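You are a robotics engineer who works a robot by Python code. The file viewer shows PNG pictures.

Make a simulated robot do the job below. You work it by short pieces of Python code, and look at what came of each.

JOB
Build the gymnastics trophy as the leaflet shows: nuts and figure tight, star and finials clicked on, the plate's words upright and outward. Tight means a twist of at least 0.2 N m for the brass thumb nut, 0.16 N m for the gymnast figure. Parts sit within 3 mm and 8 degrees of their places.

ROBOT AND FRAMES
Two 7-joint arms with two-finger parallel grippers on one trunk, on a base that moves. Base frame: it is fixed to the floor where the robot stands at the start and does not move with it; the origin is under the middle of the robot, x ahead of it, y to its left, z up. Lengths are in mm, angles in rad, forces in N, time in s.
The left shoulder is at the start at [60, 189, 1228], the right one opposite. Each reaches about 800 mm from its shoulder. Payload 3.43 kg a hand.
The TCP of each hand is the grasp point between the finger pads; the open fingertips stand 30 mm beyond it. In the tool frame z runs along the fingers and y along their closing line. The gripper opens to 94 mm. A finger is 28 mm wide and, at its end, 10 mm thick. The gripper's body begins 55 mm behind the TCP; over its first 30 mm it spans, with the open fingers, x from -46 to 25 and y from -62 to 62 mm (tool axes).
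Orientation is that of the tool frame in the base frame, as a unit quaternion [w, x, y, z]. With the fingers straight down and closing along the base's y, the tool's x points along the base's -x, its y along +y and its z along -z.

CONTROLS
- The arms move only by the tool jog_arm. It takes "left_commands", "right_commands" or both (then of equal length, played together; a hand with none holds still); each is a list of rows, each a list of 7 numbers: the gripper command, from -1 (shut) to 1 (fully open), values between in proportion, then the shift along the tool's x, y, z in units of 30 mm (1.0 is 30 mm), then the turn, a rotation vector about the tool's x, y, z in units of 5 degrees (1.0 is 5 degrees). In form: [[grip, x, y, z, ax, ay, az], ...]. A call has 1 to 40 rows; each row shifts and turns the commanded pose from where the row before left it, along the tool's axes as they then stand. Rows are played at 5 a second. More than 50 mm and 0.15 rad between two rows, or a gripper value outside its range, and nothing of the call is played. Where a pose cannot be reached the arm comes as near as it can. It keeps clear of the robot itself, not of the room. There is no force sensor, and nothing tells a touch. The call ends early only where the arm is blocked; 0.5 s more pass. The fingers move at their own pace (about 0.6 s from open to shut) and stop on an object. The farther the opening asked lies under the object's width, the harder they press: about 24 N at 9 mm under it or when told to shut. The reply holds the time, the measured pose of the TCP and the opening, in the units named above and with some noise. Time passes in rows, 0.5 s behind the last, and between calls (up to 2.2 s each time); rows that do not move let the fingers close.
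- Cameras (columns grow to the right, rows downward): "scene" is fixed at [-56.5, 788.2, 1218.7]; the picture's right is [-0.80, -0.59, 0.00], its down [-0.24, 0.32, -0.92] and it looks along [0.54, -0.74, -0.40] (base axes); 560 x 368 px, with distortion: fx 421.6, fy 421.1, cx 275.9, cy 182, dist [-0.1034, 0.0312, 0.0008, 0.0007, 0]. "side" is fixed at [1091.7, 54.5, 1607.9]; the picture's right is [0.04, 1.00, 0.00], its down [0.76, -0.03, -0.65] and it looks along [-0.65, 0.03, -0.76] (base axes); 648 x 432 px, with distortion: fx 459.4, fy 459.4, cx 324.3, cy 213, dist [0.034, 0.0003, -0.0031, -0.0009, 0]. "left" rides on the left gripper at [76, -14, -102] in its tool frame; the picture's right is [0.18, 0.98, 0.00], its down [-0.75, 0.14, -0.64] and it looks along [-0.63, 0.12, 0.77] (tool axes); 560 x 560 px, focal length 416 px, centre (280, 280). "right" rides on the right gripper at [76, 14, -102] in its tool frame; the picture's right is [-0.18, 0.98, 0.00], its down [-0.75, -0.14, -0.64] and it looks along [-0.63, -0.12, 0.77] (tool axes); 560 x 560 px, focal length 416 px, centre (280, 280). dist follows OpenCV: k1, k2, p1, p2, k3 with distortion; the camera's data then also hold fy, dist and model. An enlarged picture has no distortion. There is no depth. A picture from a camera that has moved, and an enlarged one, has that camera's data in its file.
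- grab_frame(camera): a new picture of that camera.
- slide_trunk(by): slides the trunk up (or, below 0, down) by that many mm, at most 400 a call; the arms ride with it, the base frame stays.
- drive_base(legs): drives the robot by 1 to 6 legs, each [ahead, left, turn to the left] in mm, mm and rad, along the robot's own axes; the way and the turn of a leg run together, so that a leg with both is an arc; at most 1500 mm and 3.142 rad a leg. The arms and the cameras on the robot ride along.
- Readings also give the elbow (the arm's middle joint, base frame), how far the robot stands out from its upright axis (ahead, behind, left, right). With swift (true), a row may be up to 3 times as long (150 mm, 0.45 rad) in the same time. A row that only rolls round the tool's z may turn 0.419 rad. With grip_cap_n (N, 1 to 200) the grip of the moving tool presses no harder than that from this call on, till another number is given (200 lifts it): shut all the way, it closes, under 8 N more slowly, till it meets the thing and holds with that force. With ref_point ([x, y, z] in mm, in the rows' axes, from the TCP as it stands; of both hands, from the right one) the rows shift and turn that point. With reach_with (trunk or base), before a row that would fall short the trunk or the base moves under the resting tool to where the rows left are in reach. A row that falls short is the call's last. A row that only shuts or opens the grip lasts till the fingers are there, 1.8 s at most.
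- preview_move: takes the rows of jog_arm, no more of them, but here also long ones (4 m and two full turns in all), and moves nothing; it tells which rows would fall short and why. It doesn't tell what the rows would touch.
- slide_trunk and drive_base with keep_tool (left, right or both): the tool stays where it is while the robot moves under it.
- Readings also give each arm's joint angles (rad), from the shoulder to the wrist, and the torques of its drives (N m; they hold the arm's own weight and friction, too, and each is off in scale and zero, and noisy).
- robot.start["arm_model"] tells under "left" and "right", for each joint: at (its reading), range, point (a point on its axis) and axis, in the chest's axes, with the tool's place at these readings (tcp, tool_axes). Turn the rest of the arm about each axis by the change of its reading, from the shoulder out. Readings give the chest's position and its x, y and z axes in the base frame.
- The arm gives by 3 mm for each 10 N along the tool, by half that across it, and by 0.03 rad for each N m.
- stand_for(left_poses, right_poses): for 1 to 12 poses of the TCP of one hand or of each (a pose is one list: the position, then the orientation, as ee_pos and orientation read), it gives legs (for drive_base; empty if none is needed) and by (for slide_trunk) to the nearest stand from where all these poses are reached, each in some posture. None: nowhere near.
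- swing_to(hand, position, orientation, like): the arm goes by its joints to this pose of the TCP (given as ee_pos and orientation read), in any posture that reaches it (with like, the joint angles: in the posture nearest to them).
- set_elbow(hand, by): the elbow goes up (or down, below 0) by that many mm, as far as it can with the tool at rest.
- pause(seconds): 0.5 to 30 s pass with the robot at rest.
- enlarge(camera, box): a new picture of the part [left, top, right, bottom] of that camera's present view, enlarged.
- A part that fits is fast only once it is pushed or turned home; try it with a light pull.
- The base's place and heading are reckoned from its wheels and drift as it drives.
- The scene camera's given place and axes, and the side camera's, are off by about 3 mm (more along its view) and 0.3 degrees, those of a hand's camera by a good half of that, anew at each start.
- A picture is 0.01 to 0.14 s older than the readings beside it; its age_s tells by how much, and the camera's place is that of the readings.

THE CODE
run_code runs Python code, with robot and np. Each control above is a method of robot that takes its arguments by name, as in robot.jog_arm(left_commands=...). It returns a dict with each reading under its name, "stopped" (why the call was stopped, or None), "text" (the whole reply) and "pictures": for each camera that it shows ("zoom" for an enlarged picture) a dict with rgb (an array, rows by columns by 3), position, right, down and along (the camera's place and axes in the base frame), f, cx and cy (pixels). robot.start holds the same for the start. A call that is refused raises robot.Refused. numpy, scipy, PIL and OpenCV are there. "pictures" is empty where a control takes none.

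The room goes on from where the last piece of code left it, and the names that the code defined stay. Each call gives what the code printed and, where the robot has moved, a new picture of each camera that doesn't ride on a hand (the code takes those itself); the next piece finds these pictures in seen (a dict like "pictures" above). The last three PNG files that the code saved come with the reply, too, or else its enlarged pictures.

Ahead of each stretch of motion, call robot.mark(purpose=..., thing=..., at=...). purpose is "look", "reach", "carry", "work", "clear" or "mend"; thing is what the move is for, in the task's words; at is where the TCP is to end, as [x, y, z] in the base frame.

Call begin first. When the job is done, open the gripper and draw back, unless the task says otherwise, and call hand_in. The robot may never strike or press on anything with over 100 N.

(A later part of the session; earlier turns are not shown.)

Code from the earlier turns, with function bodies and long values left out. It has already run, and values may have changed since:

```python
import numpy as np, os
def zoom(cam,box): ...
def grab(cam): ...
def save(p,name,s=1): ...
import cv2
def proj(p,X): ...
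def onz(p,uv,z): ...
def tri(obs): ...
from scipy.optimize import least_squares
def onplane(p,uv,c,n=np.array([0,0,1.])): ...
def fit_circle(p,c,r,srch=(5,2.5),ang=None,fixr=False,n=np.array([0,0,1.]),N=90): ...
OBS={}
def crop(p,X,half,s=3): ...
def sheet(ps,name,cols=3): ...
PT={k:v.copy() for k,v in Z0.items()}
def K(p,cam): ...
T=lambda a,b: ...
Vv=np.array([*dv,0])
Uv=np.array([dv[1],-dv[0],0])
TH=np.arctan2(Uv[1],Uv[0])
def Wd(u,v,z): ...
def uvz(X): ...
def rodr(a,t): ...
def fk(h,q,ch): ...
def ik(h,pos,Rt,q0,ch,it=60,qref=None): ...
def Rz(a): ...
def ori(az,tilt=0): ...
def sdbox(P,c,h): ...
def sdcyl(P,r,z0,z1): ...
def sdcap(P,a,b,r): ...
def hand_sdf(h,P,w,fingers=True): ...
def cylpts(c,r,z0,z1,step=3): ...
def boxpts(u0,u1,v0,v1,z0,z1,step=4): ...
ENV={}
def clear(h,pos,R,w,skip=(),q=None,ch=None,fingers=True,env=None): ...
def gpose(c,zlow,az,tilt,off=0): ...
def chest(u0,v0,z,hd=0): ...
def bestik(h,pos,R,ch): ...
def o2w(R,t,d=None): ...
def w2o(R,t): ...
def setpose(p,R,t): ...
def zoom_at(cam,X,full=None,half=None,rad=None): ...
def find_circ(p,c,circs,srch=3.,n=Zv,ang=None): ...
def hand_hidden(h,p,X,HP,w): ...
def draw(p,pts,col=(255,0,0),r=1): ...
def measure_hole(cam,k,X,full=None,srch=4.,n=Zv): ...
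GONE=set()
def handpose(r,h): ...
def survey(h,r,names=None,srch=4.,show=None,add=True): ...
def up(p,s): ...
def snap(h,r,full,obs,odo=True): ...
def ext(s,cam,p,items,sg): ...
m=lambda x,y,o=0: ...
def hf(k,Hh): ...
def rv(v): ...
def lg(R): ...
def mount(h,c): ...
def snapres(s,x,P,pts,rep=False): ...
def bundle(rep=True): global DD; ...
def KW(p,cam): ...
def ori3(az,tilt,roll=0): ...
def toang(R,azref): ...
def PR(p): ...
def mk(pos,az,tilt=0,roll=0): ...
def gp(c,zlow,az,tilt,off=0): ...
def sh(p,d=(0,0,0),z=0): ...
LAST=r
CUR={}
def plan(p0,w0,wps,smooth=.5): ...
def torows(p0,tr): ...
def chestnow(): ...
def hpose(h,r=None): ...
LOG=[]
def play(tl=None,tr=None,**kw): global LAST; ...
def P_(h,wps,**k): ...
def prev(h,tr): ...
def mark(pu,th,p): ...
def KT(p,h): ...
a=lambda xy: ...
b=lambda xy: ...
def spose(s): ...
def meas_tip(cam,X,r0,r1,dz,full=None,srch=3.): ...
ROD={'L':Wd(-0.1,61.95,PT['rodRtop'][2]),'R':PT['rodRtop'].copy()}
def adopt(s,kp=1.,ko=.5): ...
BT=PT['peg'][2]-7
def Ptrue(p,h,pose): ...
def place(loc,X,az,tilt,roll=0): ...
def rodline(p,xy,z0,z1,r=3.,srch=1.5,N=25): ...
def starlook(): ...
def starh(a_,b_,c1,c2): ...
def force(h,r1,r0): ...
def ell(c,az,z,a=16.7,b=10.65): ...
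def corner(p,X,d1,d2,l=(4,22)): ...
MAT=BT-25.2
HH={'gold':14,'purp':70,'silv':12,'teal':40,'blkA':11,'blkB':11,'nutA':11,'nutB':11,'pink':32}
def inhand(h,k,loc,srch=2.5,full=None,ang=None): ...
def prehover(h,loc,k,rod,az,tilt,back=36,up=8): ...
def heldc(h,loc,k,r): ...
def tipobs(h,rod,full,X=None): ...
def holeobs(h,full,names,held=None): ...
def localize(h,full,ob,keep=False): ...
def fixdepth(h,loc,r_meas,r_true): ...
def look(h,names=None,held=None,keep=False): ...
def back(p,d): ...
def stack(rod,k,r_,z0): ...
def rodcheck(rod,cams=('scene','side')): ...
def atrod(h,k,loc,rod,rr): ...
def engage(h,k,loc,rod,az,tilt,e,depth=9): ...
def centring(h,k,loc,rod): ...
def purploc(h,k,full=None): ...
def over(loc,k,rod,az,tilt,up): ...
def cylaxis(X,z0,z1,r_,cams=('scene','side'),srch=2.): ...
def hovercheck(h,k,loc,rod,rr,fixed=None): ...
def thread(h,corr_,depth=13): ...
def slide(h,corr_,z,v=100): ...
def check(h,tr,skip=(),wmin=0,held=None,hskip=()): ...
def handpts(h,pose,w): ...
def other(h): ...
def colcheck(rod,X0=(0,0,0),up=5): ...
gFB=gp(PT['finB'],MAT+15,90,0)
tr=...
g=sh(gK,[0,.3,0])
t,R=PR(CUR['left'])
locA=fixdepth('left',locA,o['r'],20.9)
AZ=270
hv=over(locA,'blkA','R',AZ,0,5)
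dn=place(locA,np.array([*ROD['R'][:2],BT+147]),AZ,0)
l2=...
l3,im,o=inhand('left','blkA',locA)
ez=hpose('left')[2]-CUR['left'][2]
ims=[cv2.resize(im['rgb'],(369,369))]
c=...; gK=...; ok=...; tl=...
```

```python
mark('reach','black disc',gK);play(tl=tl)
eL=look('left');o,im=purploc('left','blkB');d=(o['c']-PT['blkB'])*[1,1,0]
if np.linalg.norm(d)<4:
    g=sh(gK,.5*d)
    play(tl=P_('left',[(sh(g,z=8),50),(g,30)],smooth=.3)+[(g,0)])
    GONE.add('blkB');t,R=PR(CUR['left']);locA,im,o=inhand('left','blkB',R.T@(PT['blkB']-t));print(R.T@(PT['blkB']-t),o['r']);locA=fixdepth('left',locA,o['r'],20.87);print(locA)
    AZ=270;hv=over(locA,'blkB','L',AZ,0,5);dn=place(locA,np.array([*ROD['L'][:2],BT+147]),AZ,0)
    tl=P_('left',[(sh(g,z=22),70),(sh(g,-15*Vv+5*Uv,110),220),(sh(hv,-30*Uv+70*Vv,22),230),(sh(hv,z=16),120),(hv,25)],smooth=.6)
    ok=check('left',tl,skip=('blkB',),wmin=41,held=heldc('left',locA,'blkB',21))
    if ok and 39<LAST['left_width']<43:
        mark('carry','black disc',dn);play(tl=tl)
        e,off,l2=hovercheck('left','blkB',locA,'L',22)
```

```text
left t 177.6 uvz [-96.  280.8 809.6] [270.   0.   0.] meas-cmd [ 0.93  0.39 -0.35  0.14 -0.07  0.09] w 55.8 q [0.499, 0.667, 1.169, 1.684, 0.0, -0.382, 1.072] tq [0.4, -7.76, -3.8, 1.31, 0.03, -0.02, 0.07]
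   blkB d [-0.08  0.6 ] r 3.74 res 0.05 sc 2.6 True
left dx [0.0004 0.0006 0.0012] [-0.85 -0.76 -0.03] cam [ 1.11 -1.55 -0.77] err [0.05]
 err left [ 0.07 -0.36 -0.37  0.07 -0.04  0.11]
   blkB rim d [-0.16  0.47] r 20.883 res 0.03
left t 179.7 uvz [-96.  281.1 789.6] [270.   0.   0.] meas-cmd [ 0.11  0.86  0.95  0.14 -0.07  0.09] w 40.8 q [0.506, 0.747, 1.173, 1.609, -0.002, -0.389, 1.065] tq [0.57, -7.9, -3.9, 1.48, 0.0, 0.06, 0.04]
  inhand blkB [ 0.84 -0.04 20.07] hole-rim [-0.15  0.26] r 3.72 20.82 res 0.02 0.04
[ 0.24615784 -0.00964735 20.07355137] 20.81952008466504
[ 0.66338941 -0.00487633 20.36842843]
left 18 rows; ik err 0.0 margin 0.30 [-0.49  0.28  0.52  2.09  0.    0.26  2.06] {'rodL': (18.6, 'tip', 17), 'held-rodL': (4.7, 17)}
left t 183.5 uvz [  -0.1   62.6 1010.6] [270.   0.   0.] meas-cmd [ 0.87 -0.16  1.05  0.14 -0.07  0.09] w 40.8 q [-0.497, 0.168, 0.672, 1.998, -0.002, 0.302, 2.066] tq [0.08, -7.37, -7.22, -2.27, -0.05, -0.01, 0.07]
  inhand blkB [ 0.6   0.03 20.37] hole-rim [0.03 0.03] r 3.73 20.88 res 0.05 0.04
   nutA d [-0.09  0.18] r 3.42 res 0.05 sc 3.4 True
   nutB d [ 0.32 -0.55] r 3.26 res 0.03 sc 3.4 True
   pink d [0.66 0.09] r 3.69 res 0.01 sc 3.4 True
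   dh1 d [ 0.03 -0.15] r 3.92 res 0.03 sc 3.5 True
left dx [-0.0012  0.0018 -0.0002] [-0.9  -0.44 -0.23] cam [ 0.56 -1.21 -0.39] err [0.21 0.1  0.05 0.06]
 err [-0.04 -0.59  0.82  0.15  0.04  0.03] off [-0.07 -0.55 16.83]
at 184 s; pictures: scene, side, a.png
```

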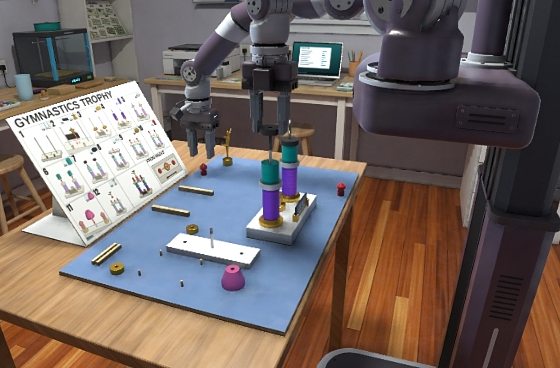

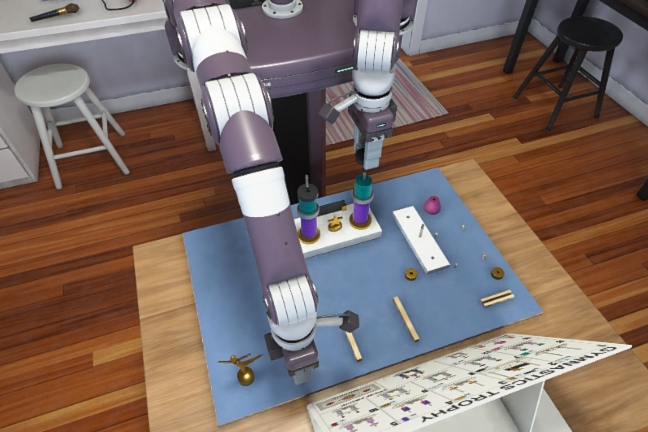

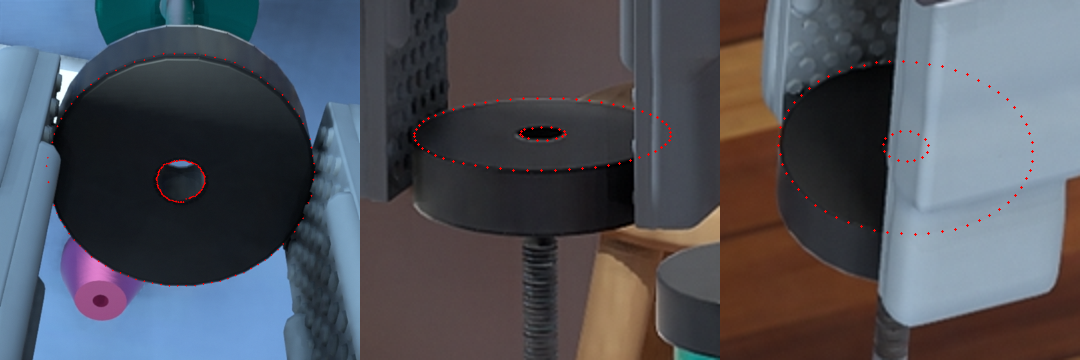

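```python
thread('left',[0,.3,0],15)
l3,im,o=inhand('left','blkB',locA);ez=hpose('left')[2]-CUR['left'][2];print(ez,l3-l2)
ims=[cv2.resize(im['rgb'],(369,369))]
if abs(ez)<2.5 and np.linalg.norm(l3-l2)<.7:
    slide('left',[0,0,0],dn[2]-.5,80);stack('L','blkB',21,BT+136)
    ims.append(zoom_at('scene',np.array([*ROD['L'][:2],BT+150])))
    dc=(PT['dh1']+PT['dh2'])/2;d=uvz(PT['dh1'])-uvz(PT['dh2']);daz=180+np.degrees(np.arctan2(d[1],d[0]));print(daz,np.linalg.norm(d))
    gD=gp(dc,MAT+1.5,daz,0);c=CUR['left'].copy()
    tl=[(c,56)]+plan(c,56,[(sh(c,z=25),90),(sh(c,10*Vv,68),200),(mk(Wd(55,150,1000),235),200,68),(sh(gD,z=75),190),(sh(gD,z=28),70)],smooth=.55)
    if check('left',tl):
        mark('reach','deck',gD);play(tl=tl);eL=look('left');ims.append(cv2.resize(grab('left')['rgb'],(369,369)))
sheet(ims,'a.png')
```

```text
left t 184.9 uvz [ -0.   62.9 995.6] [270.   0.   0.] meas-cmd [ 1.47 -0.76  1.85  0.3  -0.02 -0.16] w 40.8 q [-0.496, 0.209, 0.695, 1.974, -0.002, 0.264, 2.065] tq [0.81, -8.32, -7.11, -2.0, 0.03, -0.04, 0.02]
  inhand blkB [ 0.59  0.04 20.37] hole-rim [0.   0.08] r 3.74 20.87 res 0.03 0.04
1.8510183803797418 [-0.00833929  0.00461347  0.        ]
left t 186.6 uvz [ -0.   62.9 950.5] [270.   0.   0.] meas-cmd [-0.03 -0.35  0.59  0.3   0.    0.  ] w 40.8 q [-0.497, 0.335, 0.763, 1.901, -0.003, 0.141, 2.07] tq [0.41, -8.55, -6.97, -1.5, 0.04, -0.02, 0.04]
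179.93759807109174 123.81099095512249
left 22 rows; ik err 0.0 margin 0.48 [-0.05  0.95  0.59  1.58  0.    0.03  0.04] {'blkB': (7.0, 'tip', 0), 'rodL': (23.7, 'tip', 4), 'deck': (17.2, 'tip', 21)}
left t 191.5 uvz [ 79.1 178.1 817.9] [179.9   0.    0. ] meas-cmd [ 1.26 -0.6   0.75 -0.02  0.1  -0.13] w 68.0 q [-0.061, 0.857, 0.744, 1.478, -0.026, 0.061, 0.082] tq [0.95, -11.38, -6.43, -0.83, -0.07, -0.01, 0.08]
   dh1 d [-0.79  0.68] r 3.89 res 0.03 sc 3.5 True
left dx [ 0.0011  0.0002 -0.0002] [-0.73 -0.04 -0.03] cam [ 0.32 -0.16 -0.92] err [0.02]
 err left [ 0.53 -0.64  0.73 -0.01  0.11 -0.07]
at 192 s; pictures: scene, side, a.png
```

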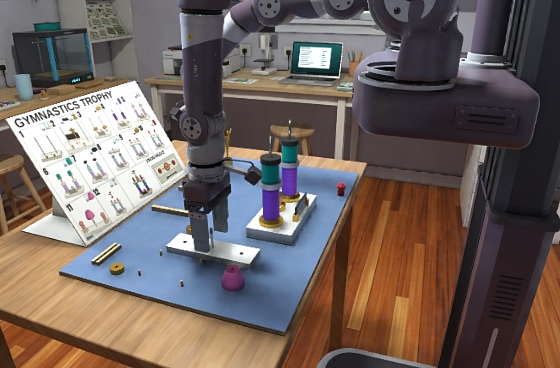

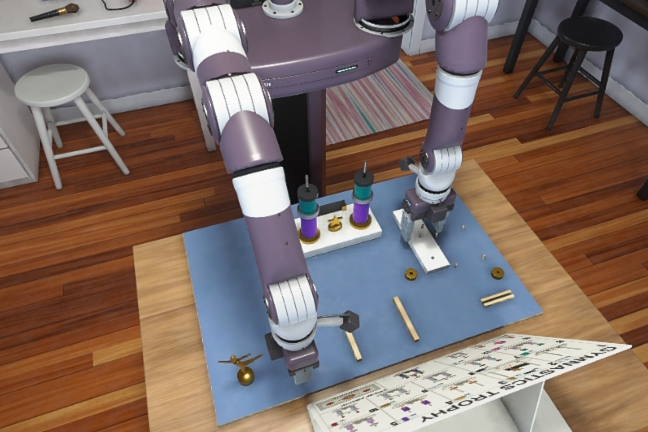

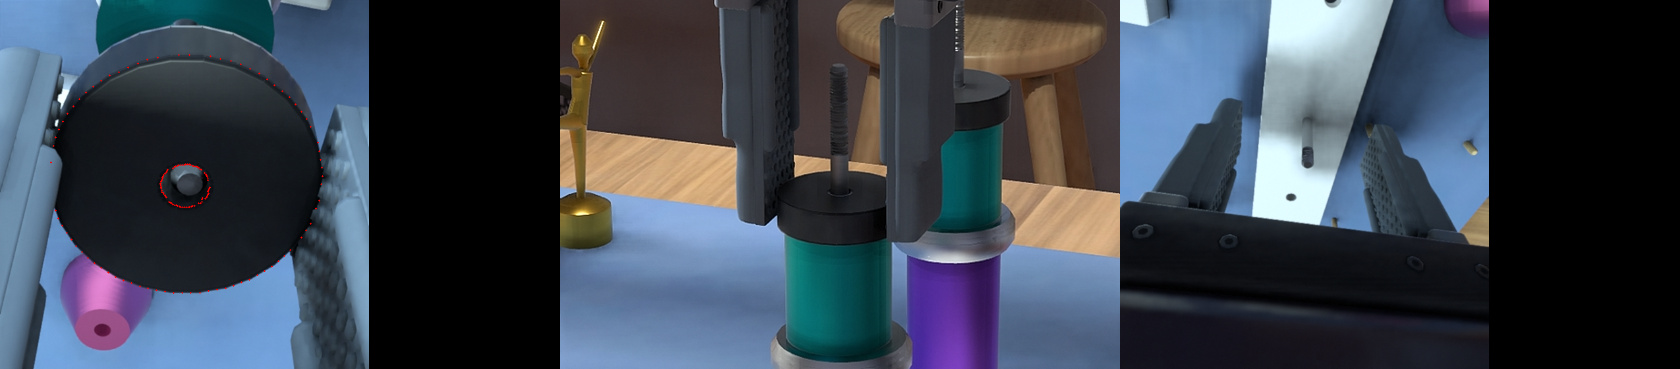

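```python
g=sh(gD,[-.4,.4,0],-.3)
play(tl=P_('left',[(sh(g,z=10),60),(g,30)],smooth=.4)+[(g,0)])
t,R=PR(CUR['left']);full=grab('left');o_,im=tipobs('left',None,full,PT['stud']);stud0=o_[0]
locD=R.T@(dc-t);locD[:2]=0;print(locD)
GONE|={'dh1','dh2'}
HH['deck']=14
hv=place(locD,np.array([*((ROD['L']+ROD['R'])/2)[:2],ROD['L'][2]+14+5]),270,0);dn=sh(hv,z=BT+161-(ROD['L'][2]+19))
tl=P_('left',[(sh(g,z=25),70),(sh(g,z=130),200),(mk(Wd(65,140,1032),205),200),(mk(Wd(12,20,1036),262),200),(sh(hv,z=16),100),(hv,22)],smooth=.6)
ok=check('left',tl,skip=('deck',),wmin=54,held=(locD+[0,0,7],np.eye(3),(90,27,7)))
if ok and 51<LAST['left_width']<56:
    mark('carry','deck',dn);play(tl=tl)
    full=grab('left');t,R=PR(CUR['left']);o_,im2=tipobs('left',None,full,t+R@locD+[0,0,44]);print(stud0,o_[0])
    ob=holeobs('left',full,['nutA','nutB','pink'],(locD,30));s=localize('left',full,ob);print((spose(s)-CUR['left']).round(2));t,R=PR(spose(s))
    ims=[cv2.resize(full['rgb'],(360,360))]
    for rod,sx in(('L',-62),('R',62)):
        X=t+R@(locD+[sx,0,0])
        for cam in('scene','side'):
            p=K(zoom_at(cam,X),cam);c,s_=find_circ(p,X,[(3.95,0)],3);f=fit_circle(p,c,3.95,srch=(2,1.5));print(rod,cam,(f['c']-ROD[rod]).round(2),round(f['r'],2),round(f['res'],2),round(s_,1))
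            OBS[rod,cam]=(p,f['uv']);p=crop(p,X,45,4);ims.append(draw(p,proj(p,ell(f['c'],0,X[2],3.95,3.95))[::3]))
        X,er=tri([OBS[rod,'scene'],OBS[rod,'side']]);print(rod,'tri',(X-ROD[rod]).round(2),er)
    sheet(ims,'a.png',5)
```

```text
left t 193.8 uvz [ 78.8 178.6 789.6] [179.9   0.    0. ] meas-cmd [-1.1   4.81 10.65  0.79 -0.58 -0.02] w 54.1 q [-0.047, 0.96, 0.668, 1.487, -0.124, 0.014, 0.178] tq [-5.75, -1.61, 0.17, 0.92, 0.38, -0.37, 0.3]
  tip d [ 1.2  -2.23] r 1.85 res 0.06
[ 0.          0.         17.40426754]
left 24 rows; ik err 0.0 margin 0.50 [-0.67  0.4   0.4   2.02  0.    0.33  2.23] {'pins': (1.1, 'tip', 0), 'held-pins': (11.1, 1), 'held-rodL': (4.7, 23), 'held-rodR': (4.7, 23)}
at 194 s; pictures: scene, side, 688_zoom.png
```

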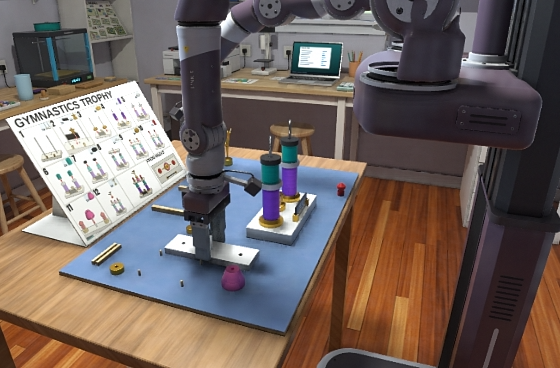

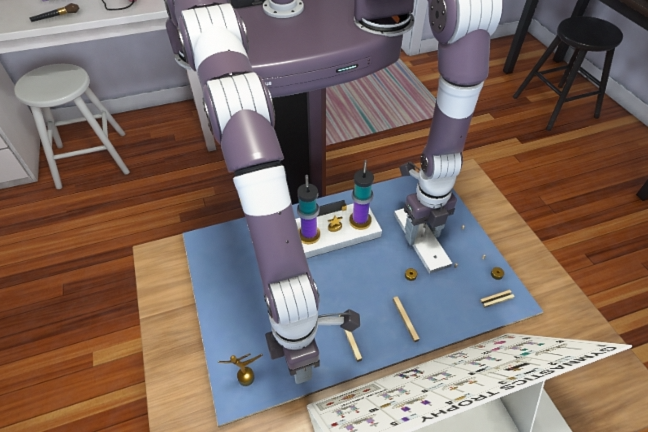

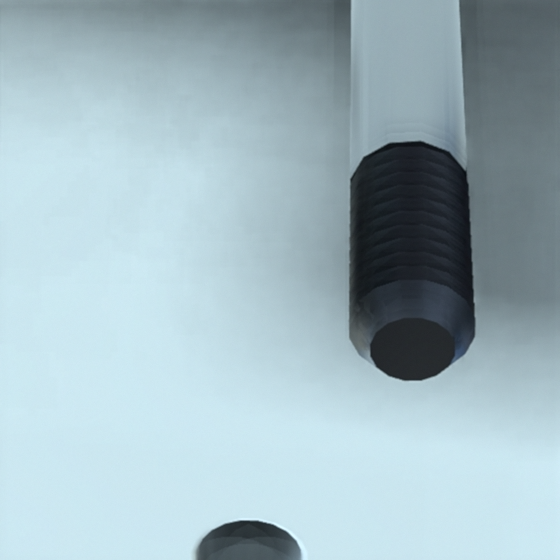

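```python
pins=[np.array([*c,MAT+12]) for c in((535.2,362.4),(449.8,336.5),(515.5,429.5),(429,404))];print([uvz(p_).round(1) for p_ in pins])
print(force('left',LAST,LOG[-2][3]))
sheet([zoom_at('scene',dc),zoom_at('side',dc),grab('left')],'a.png')
```

```text
[array([171.8, 219.3, 770.4]), array([ 82.5, 219.1, 770.4]), array([172.2, 289.2, 770.4]), array([ 82. , 289.7, 770.4])]
[-4.4 20.2 29.4]
at 194 s; pictures: a.png
```

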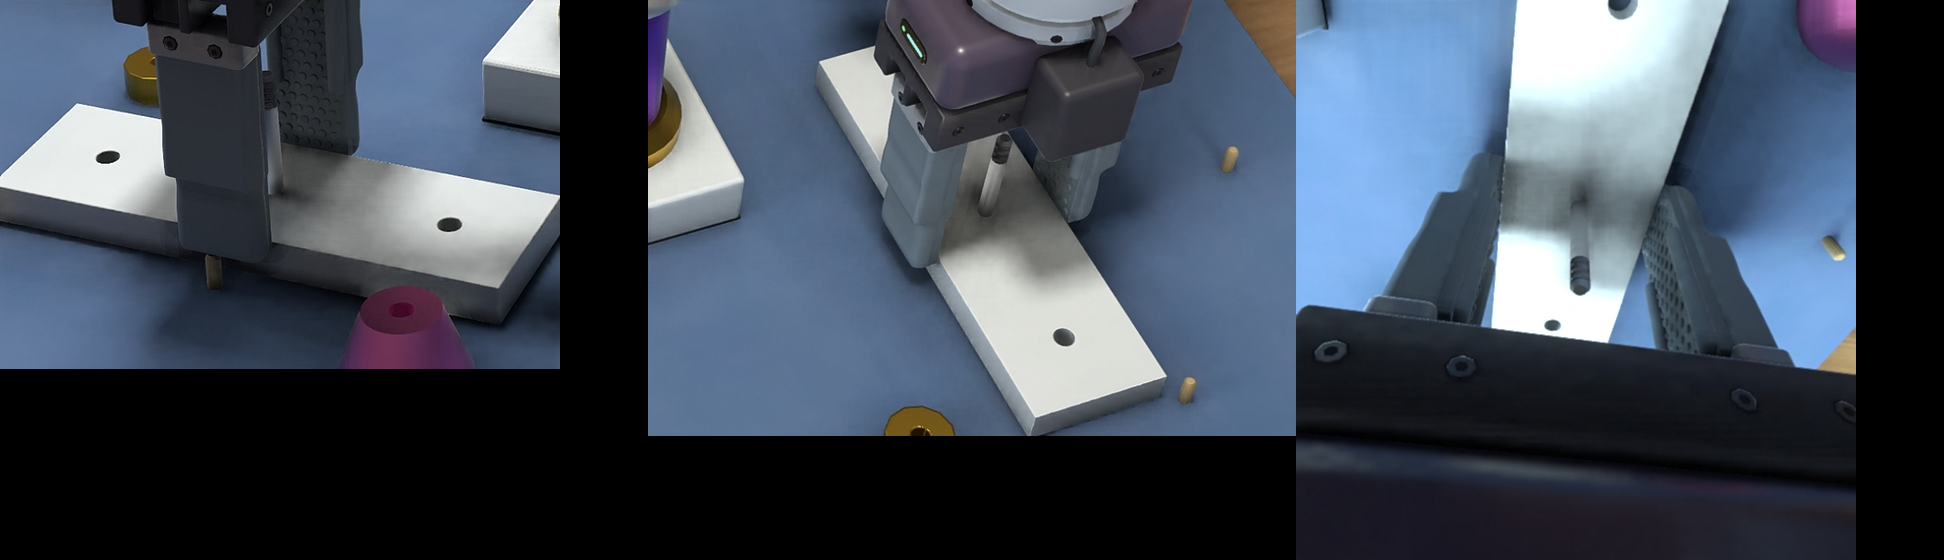

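```python
c=CUR['left'].copy();up_=sh(c,-21*Uv+3*Vv,22)
mark('mend','deck',up_)
play(tl=plan(c,68,[(sh(c,z=10),50),(sh(c,2*Vv,20),50),(up_,70)],smooth=.3))
ims=[]
for k in('dh1','dh2'):
    X=PT[k]+4*Vv;obs=[]
    for cam in('scene','side'):
        p=K(zoom_at(cam,X),cam);c_,s_=find_circ(p,X,[(3.95,0)],5);f=fit_circle(p,c_,3.95,srch=(2,1.5));print(k,cam,uvz(f['c']).round(2),round(f['r'],2),round(f['res'],2),round(s_,1))
        p=crop(p,X,45,3);ims.append(draw(p,proj(p,ell(f['c'],0,X[2],3.95,3.95))[::3]));OBS[k,cam]=f['c']
sheet(ims,'a.png',4)
```

```text
left t 195.3 uvz [ 57.8 181.6 811.6] [179.9   0.    0. ] meas-cmd [ 1.12  0.51  1.25  0.2  -0.23  0.03] w 67.9 q [-0.052, 0.777, 0.895, 1.445, 0.091, 0.019, -0.042] tq [0.39, -10.43, -6.52, -0.91, -0.02, 0.14, 0.06]
dh1 scene [141.09 184.02 772.26] 3.92 0.04 3.5
dh1 side [141.06 183.98 772.26] 3.94 0.03 3.5
dh2 scene [ 17.3  182.44 772.22] 4.02 0.04 3.5
dh2 side [ 10.49 180.26 772.22] 3.83 0.1 2.4
at 195 s; pictures: scene, side, a.png
```

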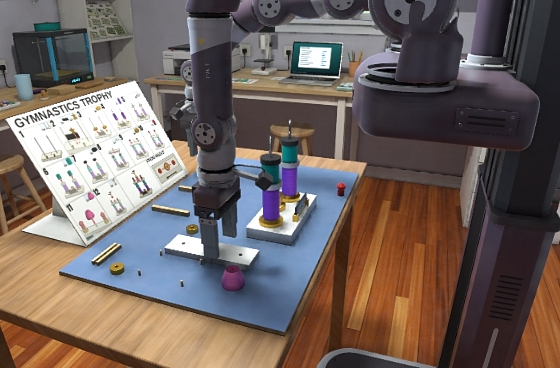

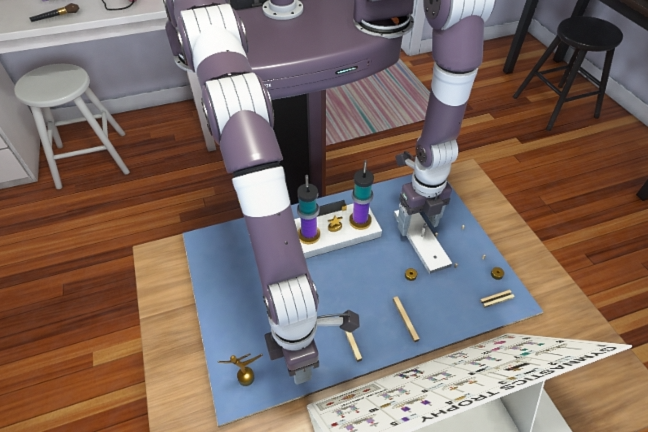

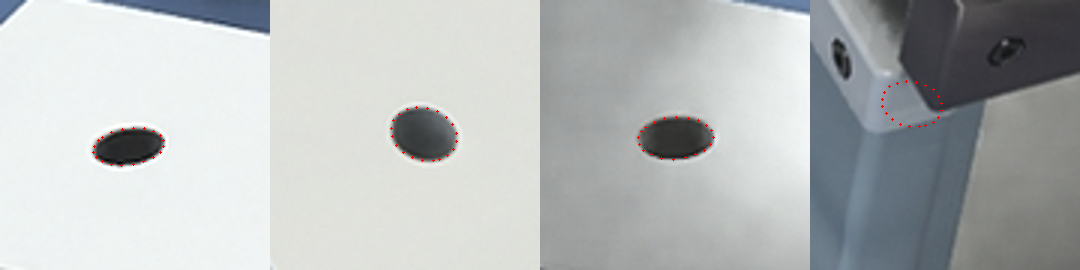

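```python
dc=Wd(79.19,183.22,PT['dh1'][2]);g=gp(Wd(57.2,182.8,0),MAT+1.2,180.6,0)
tl=P_('left',[(sh(g,z=14),30),(g,30)],smooth=.3)
if check('left',tl,skip=('deck',)):
    mark('mend','deck',g);play(tl=tl+[(g,0)])
    t,R=PR(CUR['left']);full=grab('left');Xs=dc+[0,0,44];o_,im=tipobs('left',None,full,Xs);stud0=o_[0]
    locD=R.T@(dc-t);print(locD);locD[1]=0
    hv=place(locD,np.array([*((ROD['L']+ROD['R'])/2)[:2],ROD['L'][2]+14+5]),270,0);dn=sh(hv,z=BT+161-(ROD['L'][2]+19))
    tl=P_('left',[(sh(g,z=25),70),(sh(g,z=130),200),(mk(Wd(55,140,1032),205),200),(sh(hv,12*Uv+20*Vv,25)+[0,0,0,-8,0,0],200),(sh(hv,z=16),100),(hv,22)],smooth=.6)
    ok=check('left',tl,skip=('deck',),wmin=54,held=(locD+[0,0,7],np.eye(3),(90,27,7)))
    sheet([grab('left')],'a.png')
```

```text
left 6 rows; ik err 0.0 margin 0.77 [-0.05  0.87  0.89  1.38  0.06  0.   -0.01] {'pins': (9.3, 'tip', 2)}
left t 197.7 uvz [ 57.2 182.8 789.6] [180.6   0.    0. ] meas-cmd [ 1.56 -0.39  1.45  0.01  0.23 -0.04] w 54.0 q [-0.051, 0.894, 0.846, 1.408, 0.108, -0.005, -0.052] tq [0.55, -11.52, -6.5, -0.72, -0.04, 0.2, 0.03]
  tip d [ 3.52 -1.48] r 1.82 res 0.07
[-21.99319242   0.18970244  17.38553509]
left 23 rows; ik err 0.0 margin 0.49 [-0.72  0.44  0.36  2.    0.    0.34  2.29] {'pins': (9.3, 'tip', 0), 'held-pins': (6.6, 1), 'held-rodL': (4.7, 22), 'held-rodR': (4.7, 22)}
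at 198 s; pictures: scene, side, a.png
```

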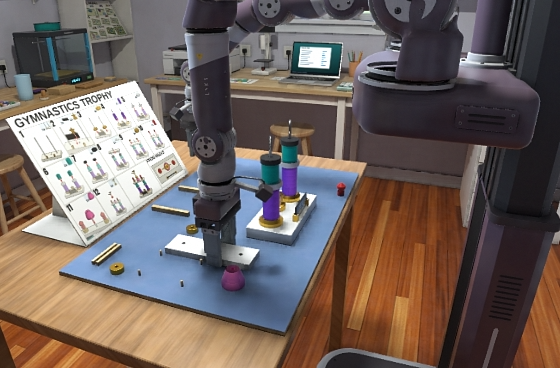

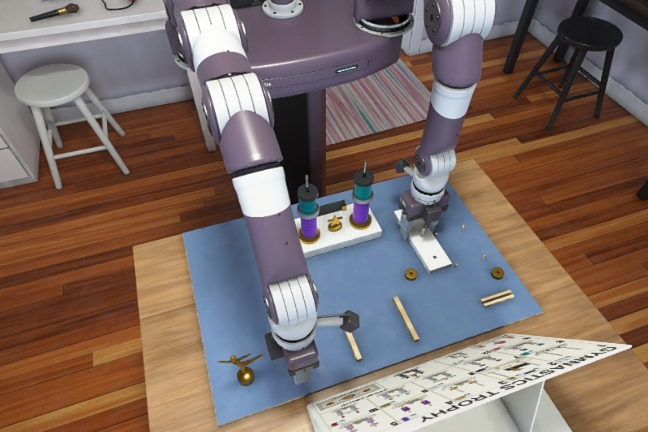

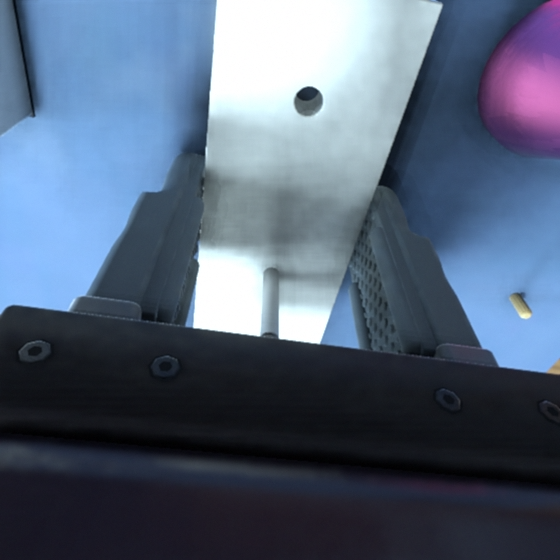

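```python
def deckhole():
    t,R=PR(CUR['left']);X=t+R@(locD+[62,0,0]);z=zoom_at('left',X);p=Ptrue(z,'left',CUR['left']);c,s_=find_circ(p,X,[(3.95,0)],3);f=fit_circle(p,c,3.95,srch=(8,5))
    l=R.T@(f['c']-t);print('  deck hole',l.round(2),round(f['r'],3),round(f['res'],2));return l,draw(p,f['E'])
CUR['left'][:3]+=[.5,-.3,.6];locD[2]+=.6
l0,im=deckhole();locD[0]=l0[0]-62
hv=place(locD,np.array([*((ROD['L']+ROD['R'])/2)[:2],ROD['L'][2]+14+5]),270,0);dn=sh(hv,z=BT+161-(ROD['L'][2]+19));g=CUR['left'].copy()
tl=P_('left',[(sh(g,z=25),70),(sh(g,z=130),200),(mk(Wd(55,140,1032),205),200),(sh(hv,12*Uv+20*Vv,25)+[0,0,0,-8,0,0],200),(sh(hv,z=16),100),(hv,22)],smooth=.6)
mark('carry','deck',dn);play(tl=tl)
l1,im=deckhole()
def deckfixed(dz=0):
    t,R=PR(CUR['left']);ims=[];out={}
    for rod,sx in(('L',-62),('R',62)):
        X=t+R@(locD+[sx,0,0])+[0,0,dz]
        for cam in('scene','side'):
            p=K(zoom_at(cam,X),cam);c,s_=find_circ(p,X,[(3.95,0)],3);f=fit_circle(p,c,3.95,srch=(2,1.5));print(rod,cam,(f['c']-ROD[rod]).round(2),round(f['r'],2),round(f['res'],2),round(s_,1))
            OBS[rod,cam]=(p,f['uv']);p=crop(p,X,45,3);ims.append(draw(p,proj(p,ell(f['c'],0,X[2],3.95,3.95))[::3]))
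        X,er=tri([OBS[rod,'scene'],OBS[rod,'side']]);print(rod,'tri',(X-ROD[rod]).round(2),er)
    return ims
sheet(deckfixed(),'a.png',4);sheet([im,grab('left')],'b.png')
```

```text
deck hole [40.19 -0.03 17.99] 3.918 0.01
left t 203.2 uvz [  -0.1  -21.9 1011.3] [270.   0.   0.] meas-cmd [-0.19 -0.41  0.63 -0.12 -0.09 -0.07] w 54.0 q [-0.726, 0.356, 0.499, 1.908, -0.005, 0.379, 2.297] tq [0.86, -10.75, -8.23, -2.79, 0.01, 0.03, 0.01]
  deck hole [40.2  -0.03 17.99] 3.907 0.02
L scene [-0.06 -1.06 19.  ] 3.59 0.07 3.5
L side [-0.17 -1.34 19.  ] 3.91 0.03 3.5
L tri [-0.02 -1.28 19.01] [0.12, 0.12]
R scene [-1.41  1.32 19.  ] 3.64 0.08 3.5
R side [ 0.74 -1.15 19.  ] 3.93 0.02 3.5
R tri [ 0.16 -1.11 18.33] [0.09, 0.09]
at 203 s; pictures: scene, side, a.png, b.png
```

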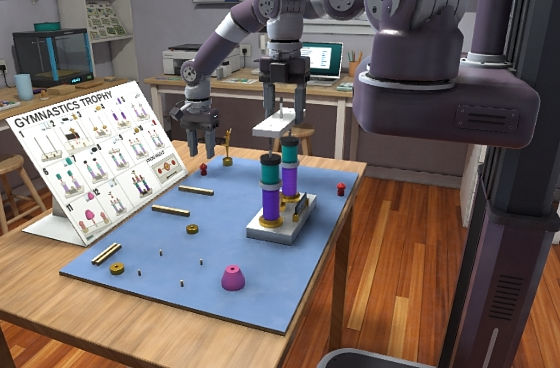

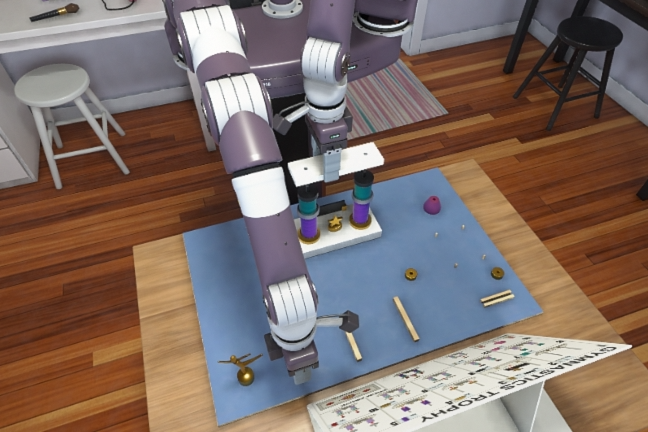

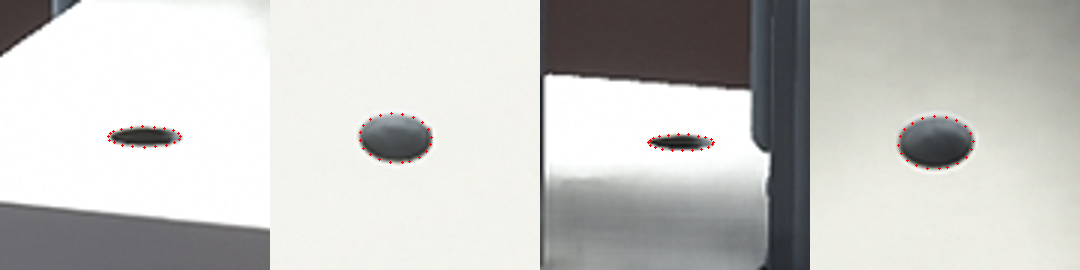

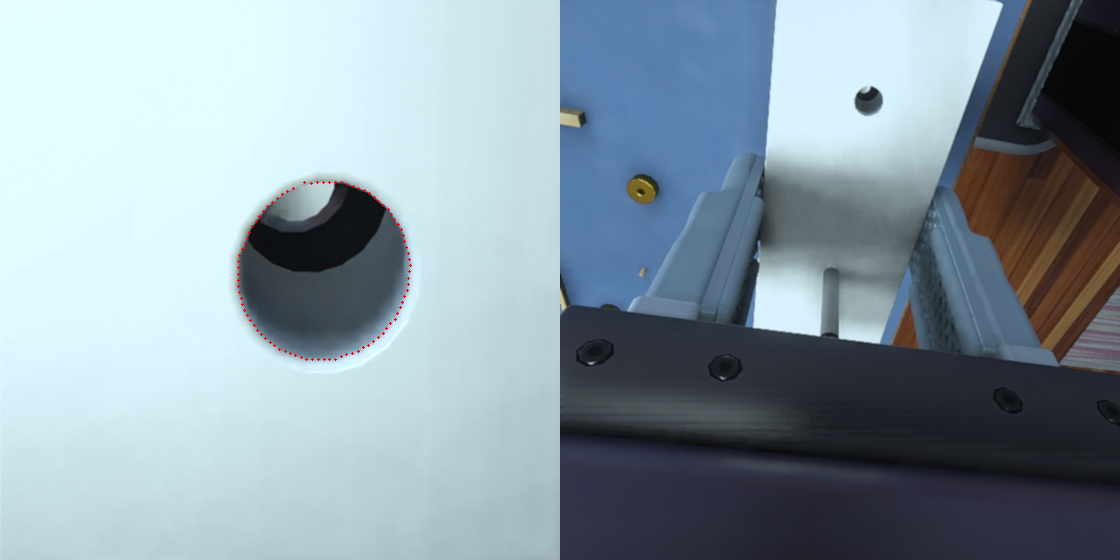

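```python
thread('left',[.1,.8,0],16)
l2,im=deckhole();ims=deckfixed();sheet(ims+[cv2.resize(im['rgb'],(270,270))],'a.png',5)
```

```text
left t 205.0 uvz [  0.2 -21.1 995.3] [270.   0.   0.] meas-cmd [-0.57  0.89  0.23 -0.12 -0.09 -0.07] w 54.0 q [-0.723, 0.393, 0.52, 1.894, -0.007, 0.337, 2.293] tq [0.44, -10.56, -8.22, -2.96, -0.01, 0.02, 0.05]
  deck hole [40.2  -0.02 17.99] 3.9 0.02
L scene [ 0.31 -0.02  3.  ] 3.75 0.08 3.5
L side [-0.48  0.53  3.  ] 3.91 0.03 3.5
L tri [-0.15  0.52  3.25] [0.05, 0.05]
R scene [-0.51  1.83  3.  ] 3.61 0.09 3.5
R side [0.41 0.64 3.  ] 3.93 0.02 3.5
R tri [0.2  0.68 2.69] [0.09, 0.09]
at 205 s; pictures: scene, side, a.png
```

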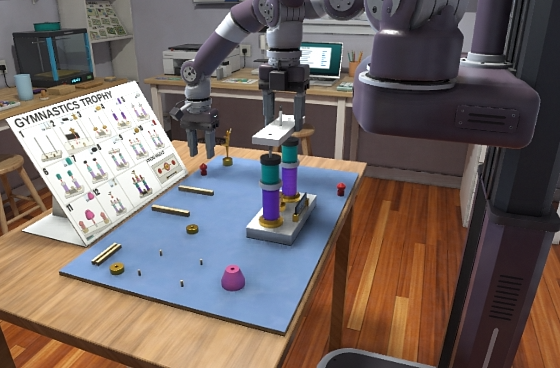

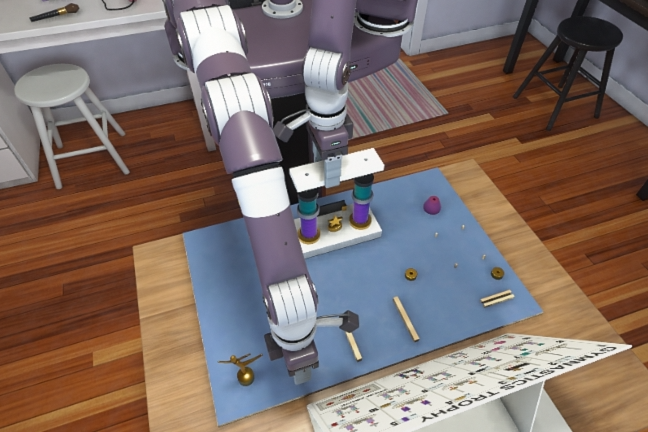

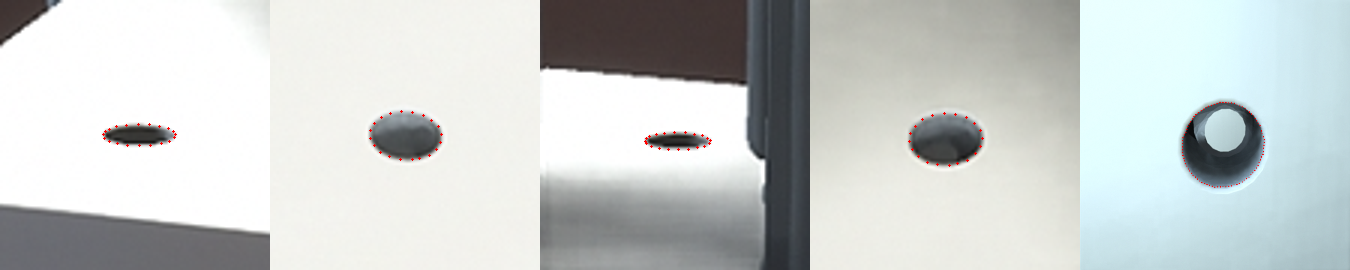

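```python
slide('left',[0,-.3,0],dn[2]-.7,60)
DT=BT+161
ENV['deck']=np.vstack([boxpts(-27,27,-90,90,DT-14,DT),cylpts(Wd(0,0,0),3,DT,DT+44)])
for k in('holder',): pass
zs=zoom_at('scene',Wd(0,0,DT),half=55)
gN=gp(PT['nutA'],MAT+1.8,300,0);c=CUR['left'].copy()
tl=[(c,68)]+plan(c,68,[(sh(c,z=20),80),(sh(c,z=72),200),(mk(Wd(110,75,1010),288),220,42),(sh(gN,z=70),210),(sh(gN,z=20),60)],smooth=.55)
if check('left',tl) and check('left',tl+plan(tl[-1][0],42,[(gN,100)]),skip=('nutA',)):
    mark('clear','deck',sh(gN,z=20));play(tl=tl)
    eL=look('left');z=zoom_at('left',PT['nutA'],rad=18)
    sheet([zs,zoom_at('side',Wd(0,0,DT)),z],'a.png')
```

```text
left t 206.7 uvz [  0.1 -21.4 961.9] [270.   0.   0.] meas-cmd [-1.08  0.09  1.87  0.05  0.41  0.02] w 54.1 q [-0.719, 0.469, 0.56, 1.854, 0.017, 0.251, 2.269] tq [0.62, -9.83, -6.6, -1.18, -0.16, 0.31, 0.09]
left 18 rows; ik err 0.0 margin 0.52 [-0.19  1.24  0.22  1.42  0.    0.27  2.28] {'deck': (6.9, 'tip', 0), 'nutA': (13.3, 'tip', 17)}
left 22 rows; ik err 0.0 margin 0.52 [-0.19  1.3   0.21  1.37  0.    0.27  2.28] {'deck': (6.9, 'tip', 0)}
left t 210.9 uvz [160.4 116.8 810.2] [300.   0.   0.] meas-cmd [-1.66  1.17 -0.35 -0.07  0.    0.  ] w 41.8 q [-0.194, 1.11, 0.468, 1.255, -0.002, 0.309, 2.283] tq [0.44, -13.8, -7.78, -2.29, -0.02, -0.05, 0.06]
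   nutA d [ 0.58 -0.73] r 3.34 res 0.02 sc 3.0 True
left dx [-0.0002 -0.001   0.0007] [ 0.88 -0.64  0.27] cam [ 0.29  0.16 -0.33] err [0.02]
 err left [-0.78  0.53 -0.08 -0.11 -0.06 -0.01]
at 211 s; pictures: scene, side, a.png
```

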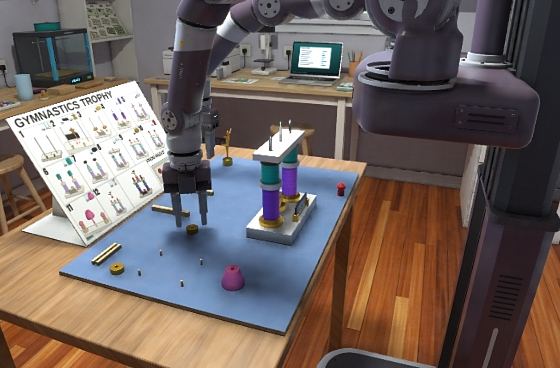

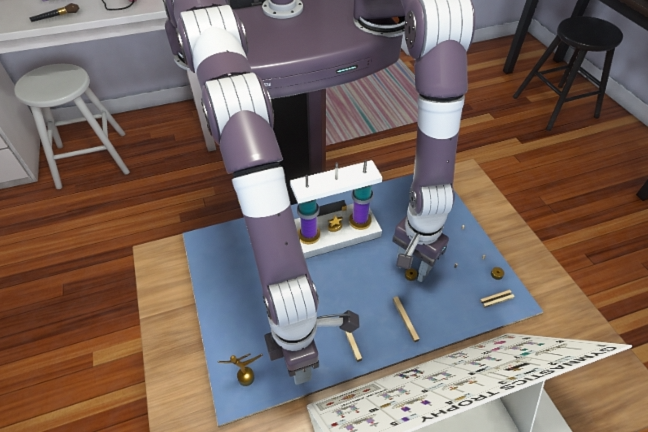

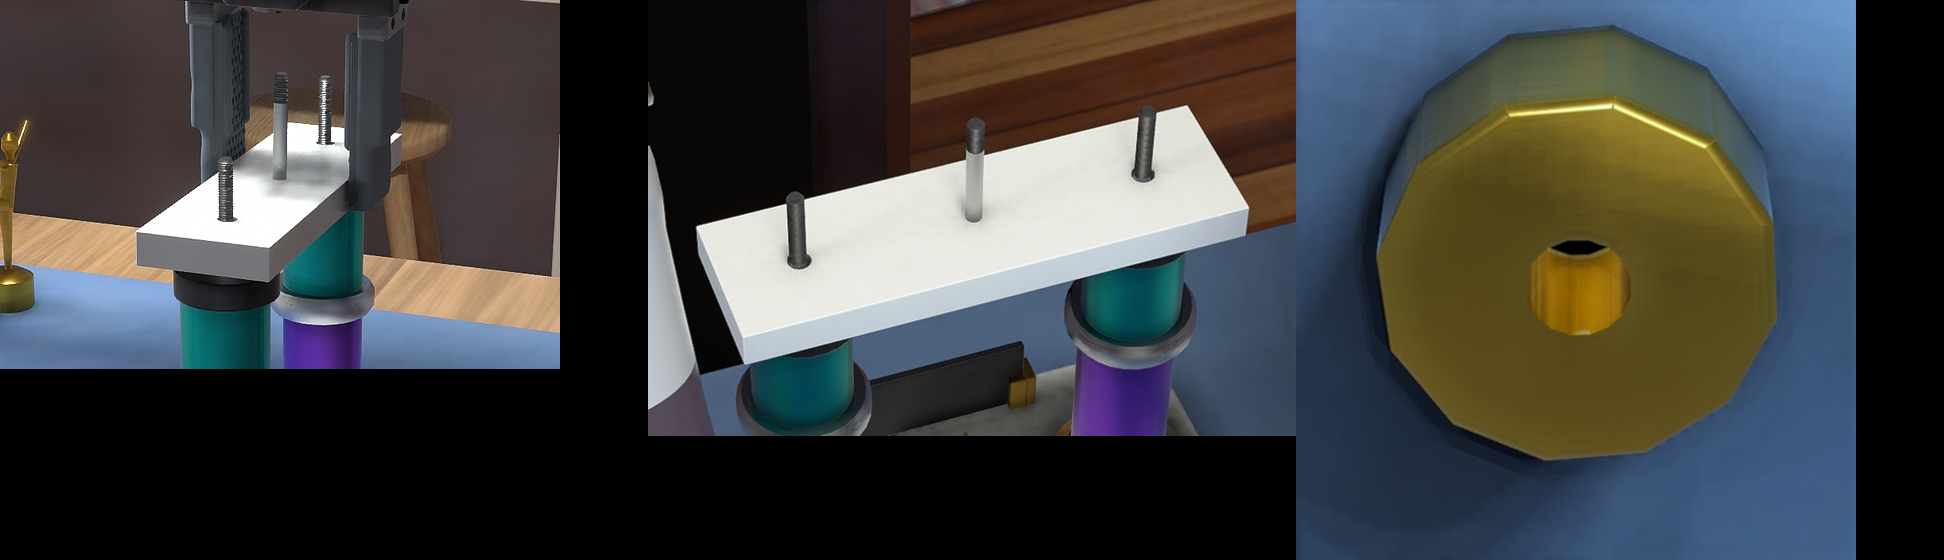

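```python
def nutfit(p,c,srch=2.5,N=144):
    c,s_=find_circ(p,c,[(3.3,0),(12.8,0)],srch);sc=p['f']/((c-p['position'])@p['along'])
    o=fit_circle(p,c,12.8,srch=(.7*sc,.55*sc),N=N);X=onplane(p,o['E'],o['c'])-o['c'];a=np.arctan2(X[:,1],X[:,0])-TH;best=None
    for ph in np.radians(np.arange(0,30,5)):
        f=lambda q:np.linalg.norm(X[:,:2]-q[:2],axis=1)*np.cos(((np.arctan2(X[:,1]-q[1],X[:,0]-q[0])-TH-q[3]+np.pi/12)%(np.pi/6))-np.pi/12)-q[2]
        so=least_squares(f,[0,0,12.6,ph],loss='cauchy',f_scale=.08)
        if best is None or so.cost<best.cost: best=so
    q=best.x;return dict(c=o['c']+[q[0],q[1],0],a=q[2],ph=np.degrees(q[3])%30,res=np.median(np.abs(best.fun)),E=o['E'])
p=Ptrue(z,'left',CUR['left']);nf=nutfit(p,PT['nutA']);print(uvz(nf['c']),nf['a'],nf['ph'],nf['res'])
for uv in((1545,460),(1646,451),(1777,319),(1391,350)):
    d=uvz(onz(p,(uv[0]-1296,uv[1]),PT['nutA'][2]))-uvz(nf['c']);print(np.hypot(*d[:2]).round(2),((np.degrees(np.arctan2(d[1],d[0]))+15)%30).round(1))
obs=[];ims=[]
for cam in('scene','side'):
    X=Wd(0,0,DT+44);p=crop(K(zoom_at(cam,X),cam),X,20,7);ims.append(draw(p,proj(p,ell(X,0,X[2],2,2))[::3]))
sheet(ims+rodcheck('L')+rodcheck('R'),'a.png',6)
```

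```text
[161.01882903 116.06182169 769.376422  ] 12.59182199972949 15.80588940045461 0.018966277975753343
13.02 15.9
12.97 16.4
13.07 15.6
12.99 15.9
at 211 s; pictures: a.png
```

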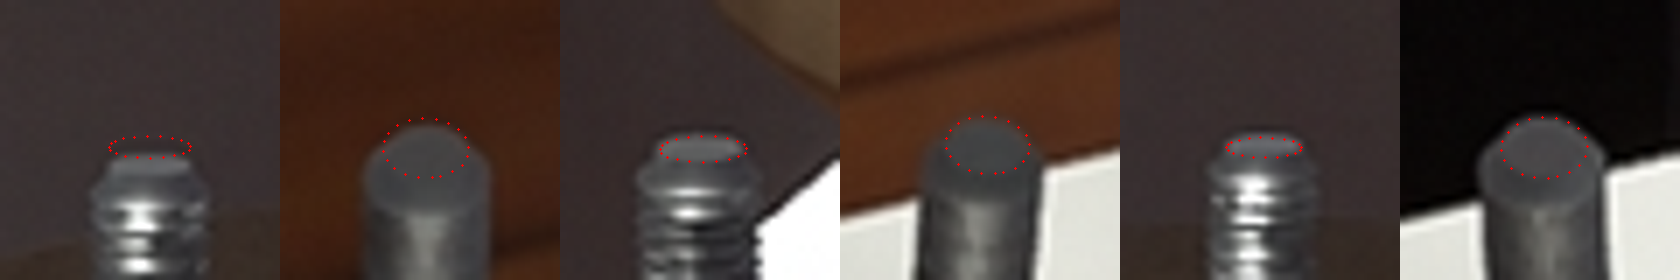

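```python
DT=BT+160.3
def nuthand(h,loc,full=None,fix=True):
    t,R=PR(CUR[h]);X=t+R@loc;full=full or grab(h);uv=proj(Ptrue(full,h,CUR[h]),X);hw=58
    z=zoom(h,np.round([uv[0]-hw,uv[1]-hw,uv[0]+hw,uv[1]+hw]));p=Ptrue(z,h,CUR[h]);nf=nutfit(p,X);l=R.T@(nf['c']-t)
    if fix: l=fixdepth(h,l,nf['a'],12.58)
    print('  nut',l.round(2),'apothem %.2f flats %.1f rel %.1f res %.2f'%(nf['a'],nf['ph'],(nf['ph']-CUR[h][3]+15)%30-15,nf['res']));return l,nf,draw(p,nf['E'])
CUR['left'][:3]+=[-.3,.3,0]
g=gp(PT['nutA']+[.2,-.2,0],MAT+1.8,315.8,0);mark('reach','brass thumb nut',g)
play(tl=P_('left',[(sh(g,z=8),50),(g,25)],smooth=.3)+[(g,0)])
GONE.add('nutA');t,R=PR(CUR['left']);locN,nf,im=nuthand('left',R.T@(PT['nutA']-t))
AZ=315.8;hv=over(locN,'nutA','L',AZ,0,5)
tl=P_('left',[(sh(g,z=22),70),(sh(g,-15*Uv,110),220),(sh(hv,70*Uv+20*Vv,22),230),(sh(hv,z=15),120),(hv,22)],smooth=.6)
ok=check('left',tl,skip=('nutA',),wmin=25,held=heldc('left',locN,'nutA',13))
def nutview(X,rod):
    ims=[]
    for cam in('scene','side'):
        p=crop(K(zoom_at(cam,X),cam),X-[0,0,8],60,3);ims.append(draw(draw(draw(p,proj(p,ell(X,0,X[2],12.8,12.8))),proj(p,ell(X,0,X[2]-11,12.8,12.8))),proj(p,ell(X,0,X[2],3.3,3.3))[::4]))
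    return ims
if ok and 23<LAST['left_width']<27:
    mark('carry','brass thumb nut',sh(hv,z=-6));play(tl=tl)
    full=grab('left');l2,nf,im=nuthand('left',locN,full);ob=holeobs('left',full,['nutB','pink'],(l2,14));ob['rodRtop']=None;del ob['rodRtop']
    s=localize('left',full,ob);e=spose(s)-CUR['left'];t,R=PR(spose(s));X=t+R@l2;print(e.round(2),(X-ROD['L']).round(2))
    sheet([im,full]+nutview(X,'L'),'a.png',4)
```

```text
left t 212.7 uvz [160.5 116.5 790.2] [315.8   0.    0. ] meas-cmd [ 1.53  1.05  0.35  0.02 -0.08 -0.14] w 23.5 q [-0.194, 1.178, 0.461, 1.199, 0.0, 0.305, 2.559] tq [0.78, -14.37, -7.84, -2.13, 0.09, -0.03, 0.0]
  nut [-0.77  0.19 21.08] apothem 12.56 flats 6.4 rel -9.4 res 0.04
left 17 rows; ik err 0.0 margin 0.14 [-0.49  0.28  0.5   2.1   0.    0.26  2.86] {'rodL': (11.6, 'tip', 16), 'held-rodL': (4.7, 16)}
left t 216.3 uvz [   0.6   61.5 1011.4] [315.8   0.    0. ] meas-cmd [ 0.5   0.46  0.74  0.02 -0.08 -0.14] w 23.5 q [-0.496, 0.222, 0.593, 2.04, 0.0, 0.286, 2.862] tq [0.37, -8.03, -6.9, -2.0, 0.08, -0.03, 0.01]
  nut [-3.17  0.64 24.41] apothem 12.25 flats 5.9 rel -9.9 res 0.09
   pink d [ 0.17 -0.73] r 3.70 res 0.01 sc 3.4 True
left dx [ 0.002  -0.0002  0.0001] [-0.32 -0.11 -0.57] cam [0.45 0.4  0.68] err [0.01]
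[ 0.18  0.35  0.18  0.02 -0.09 -0.02] [-2.19  1.07 12.85]
at 216 s; pictures: scene, side
```

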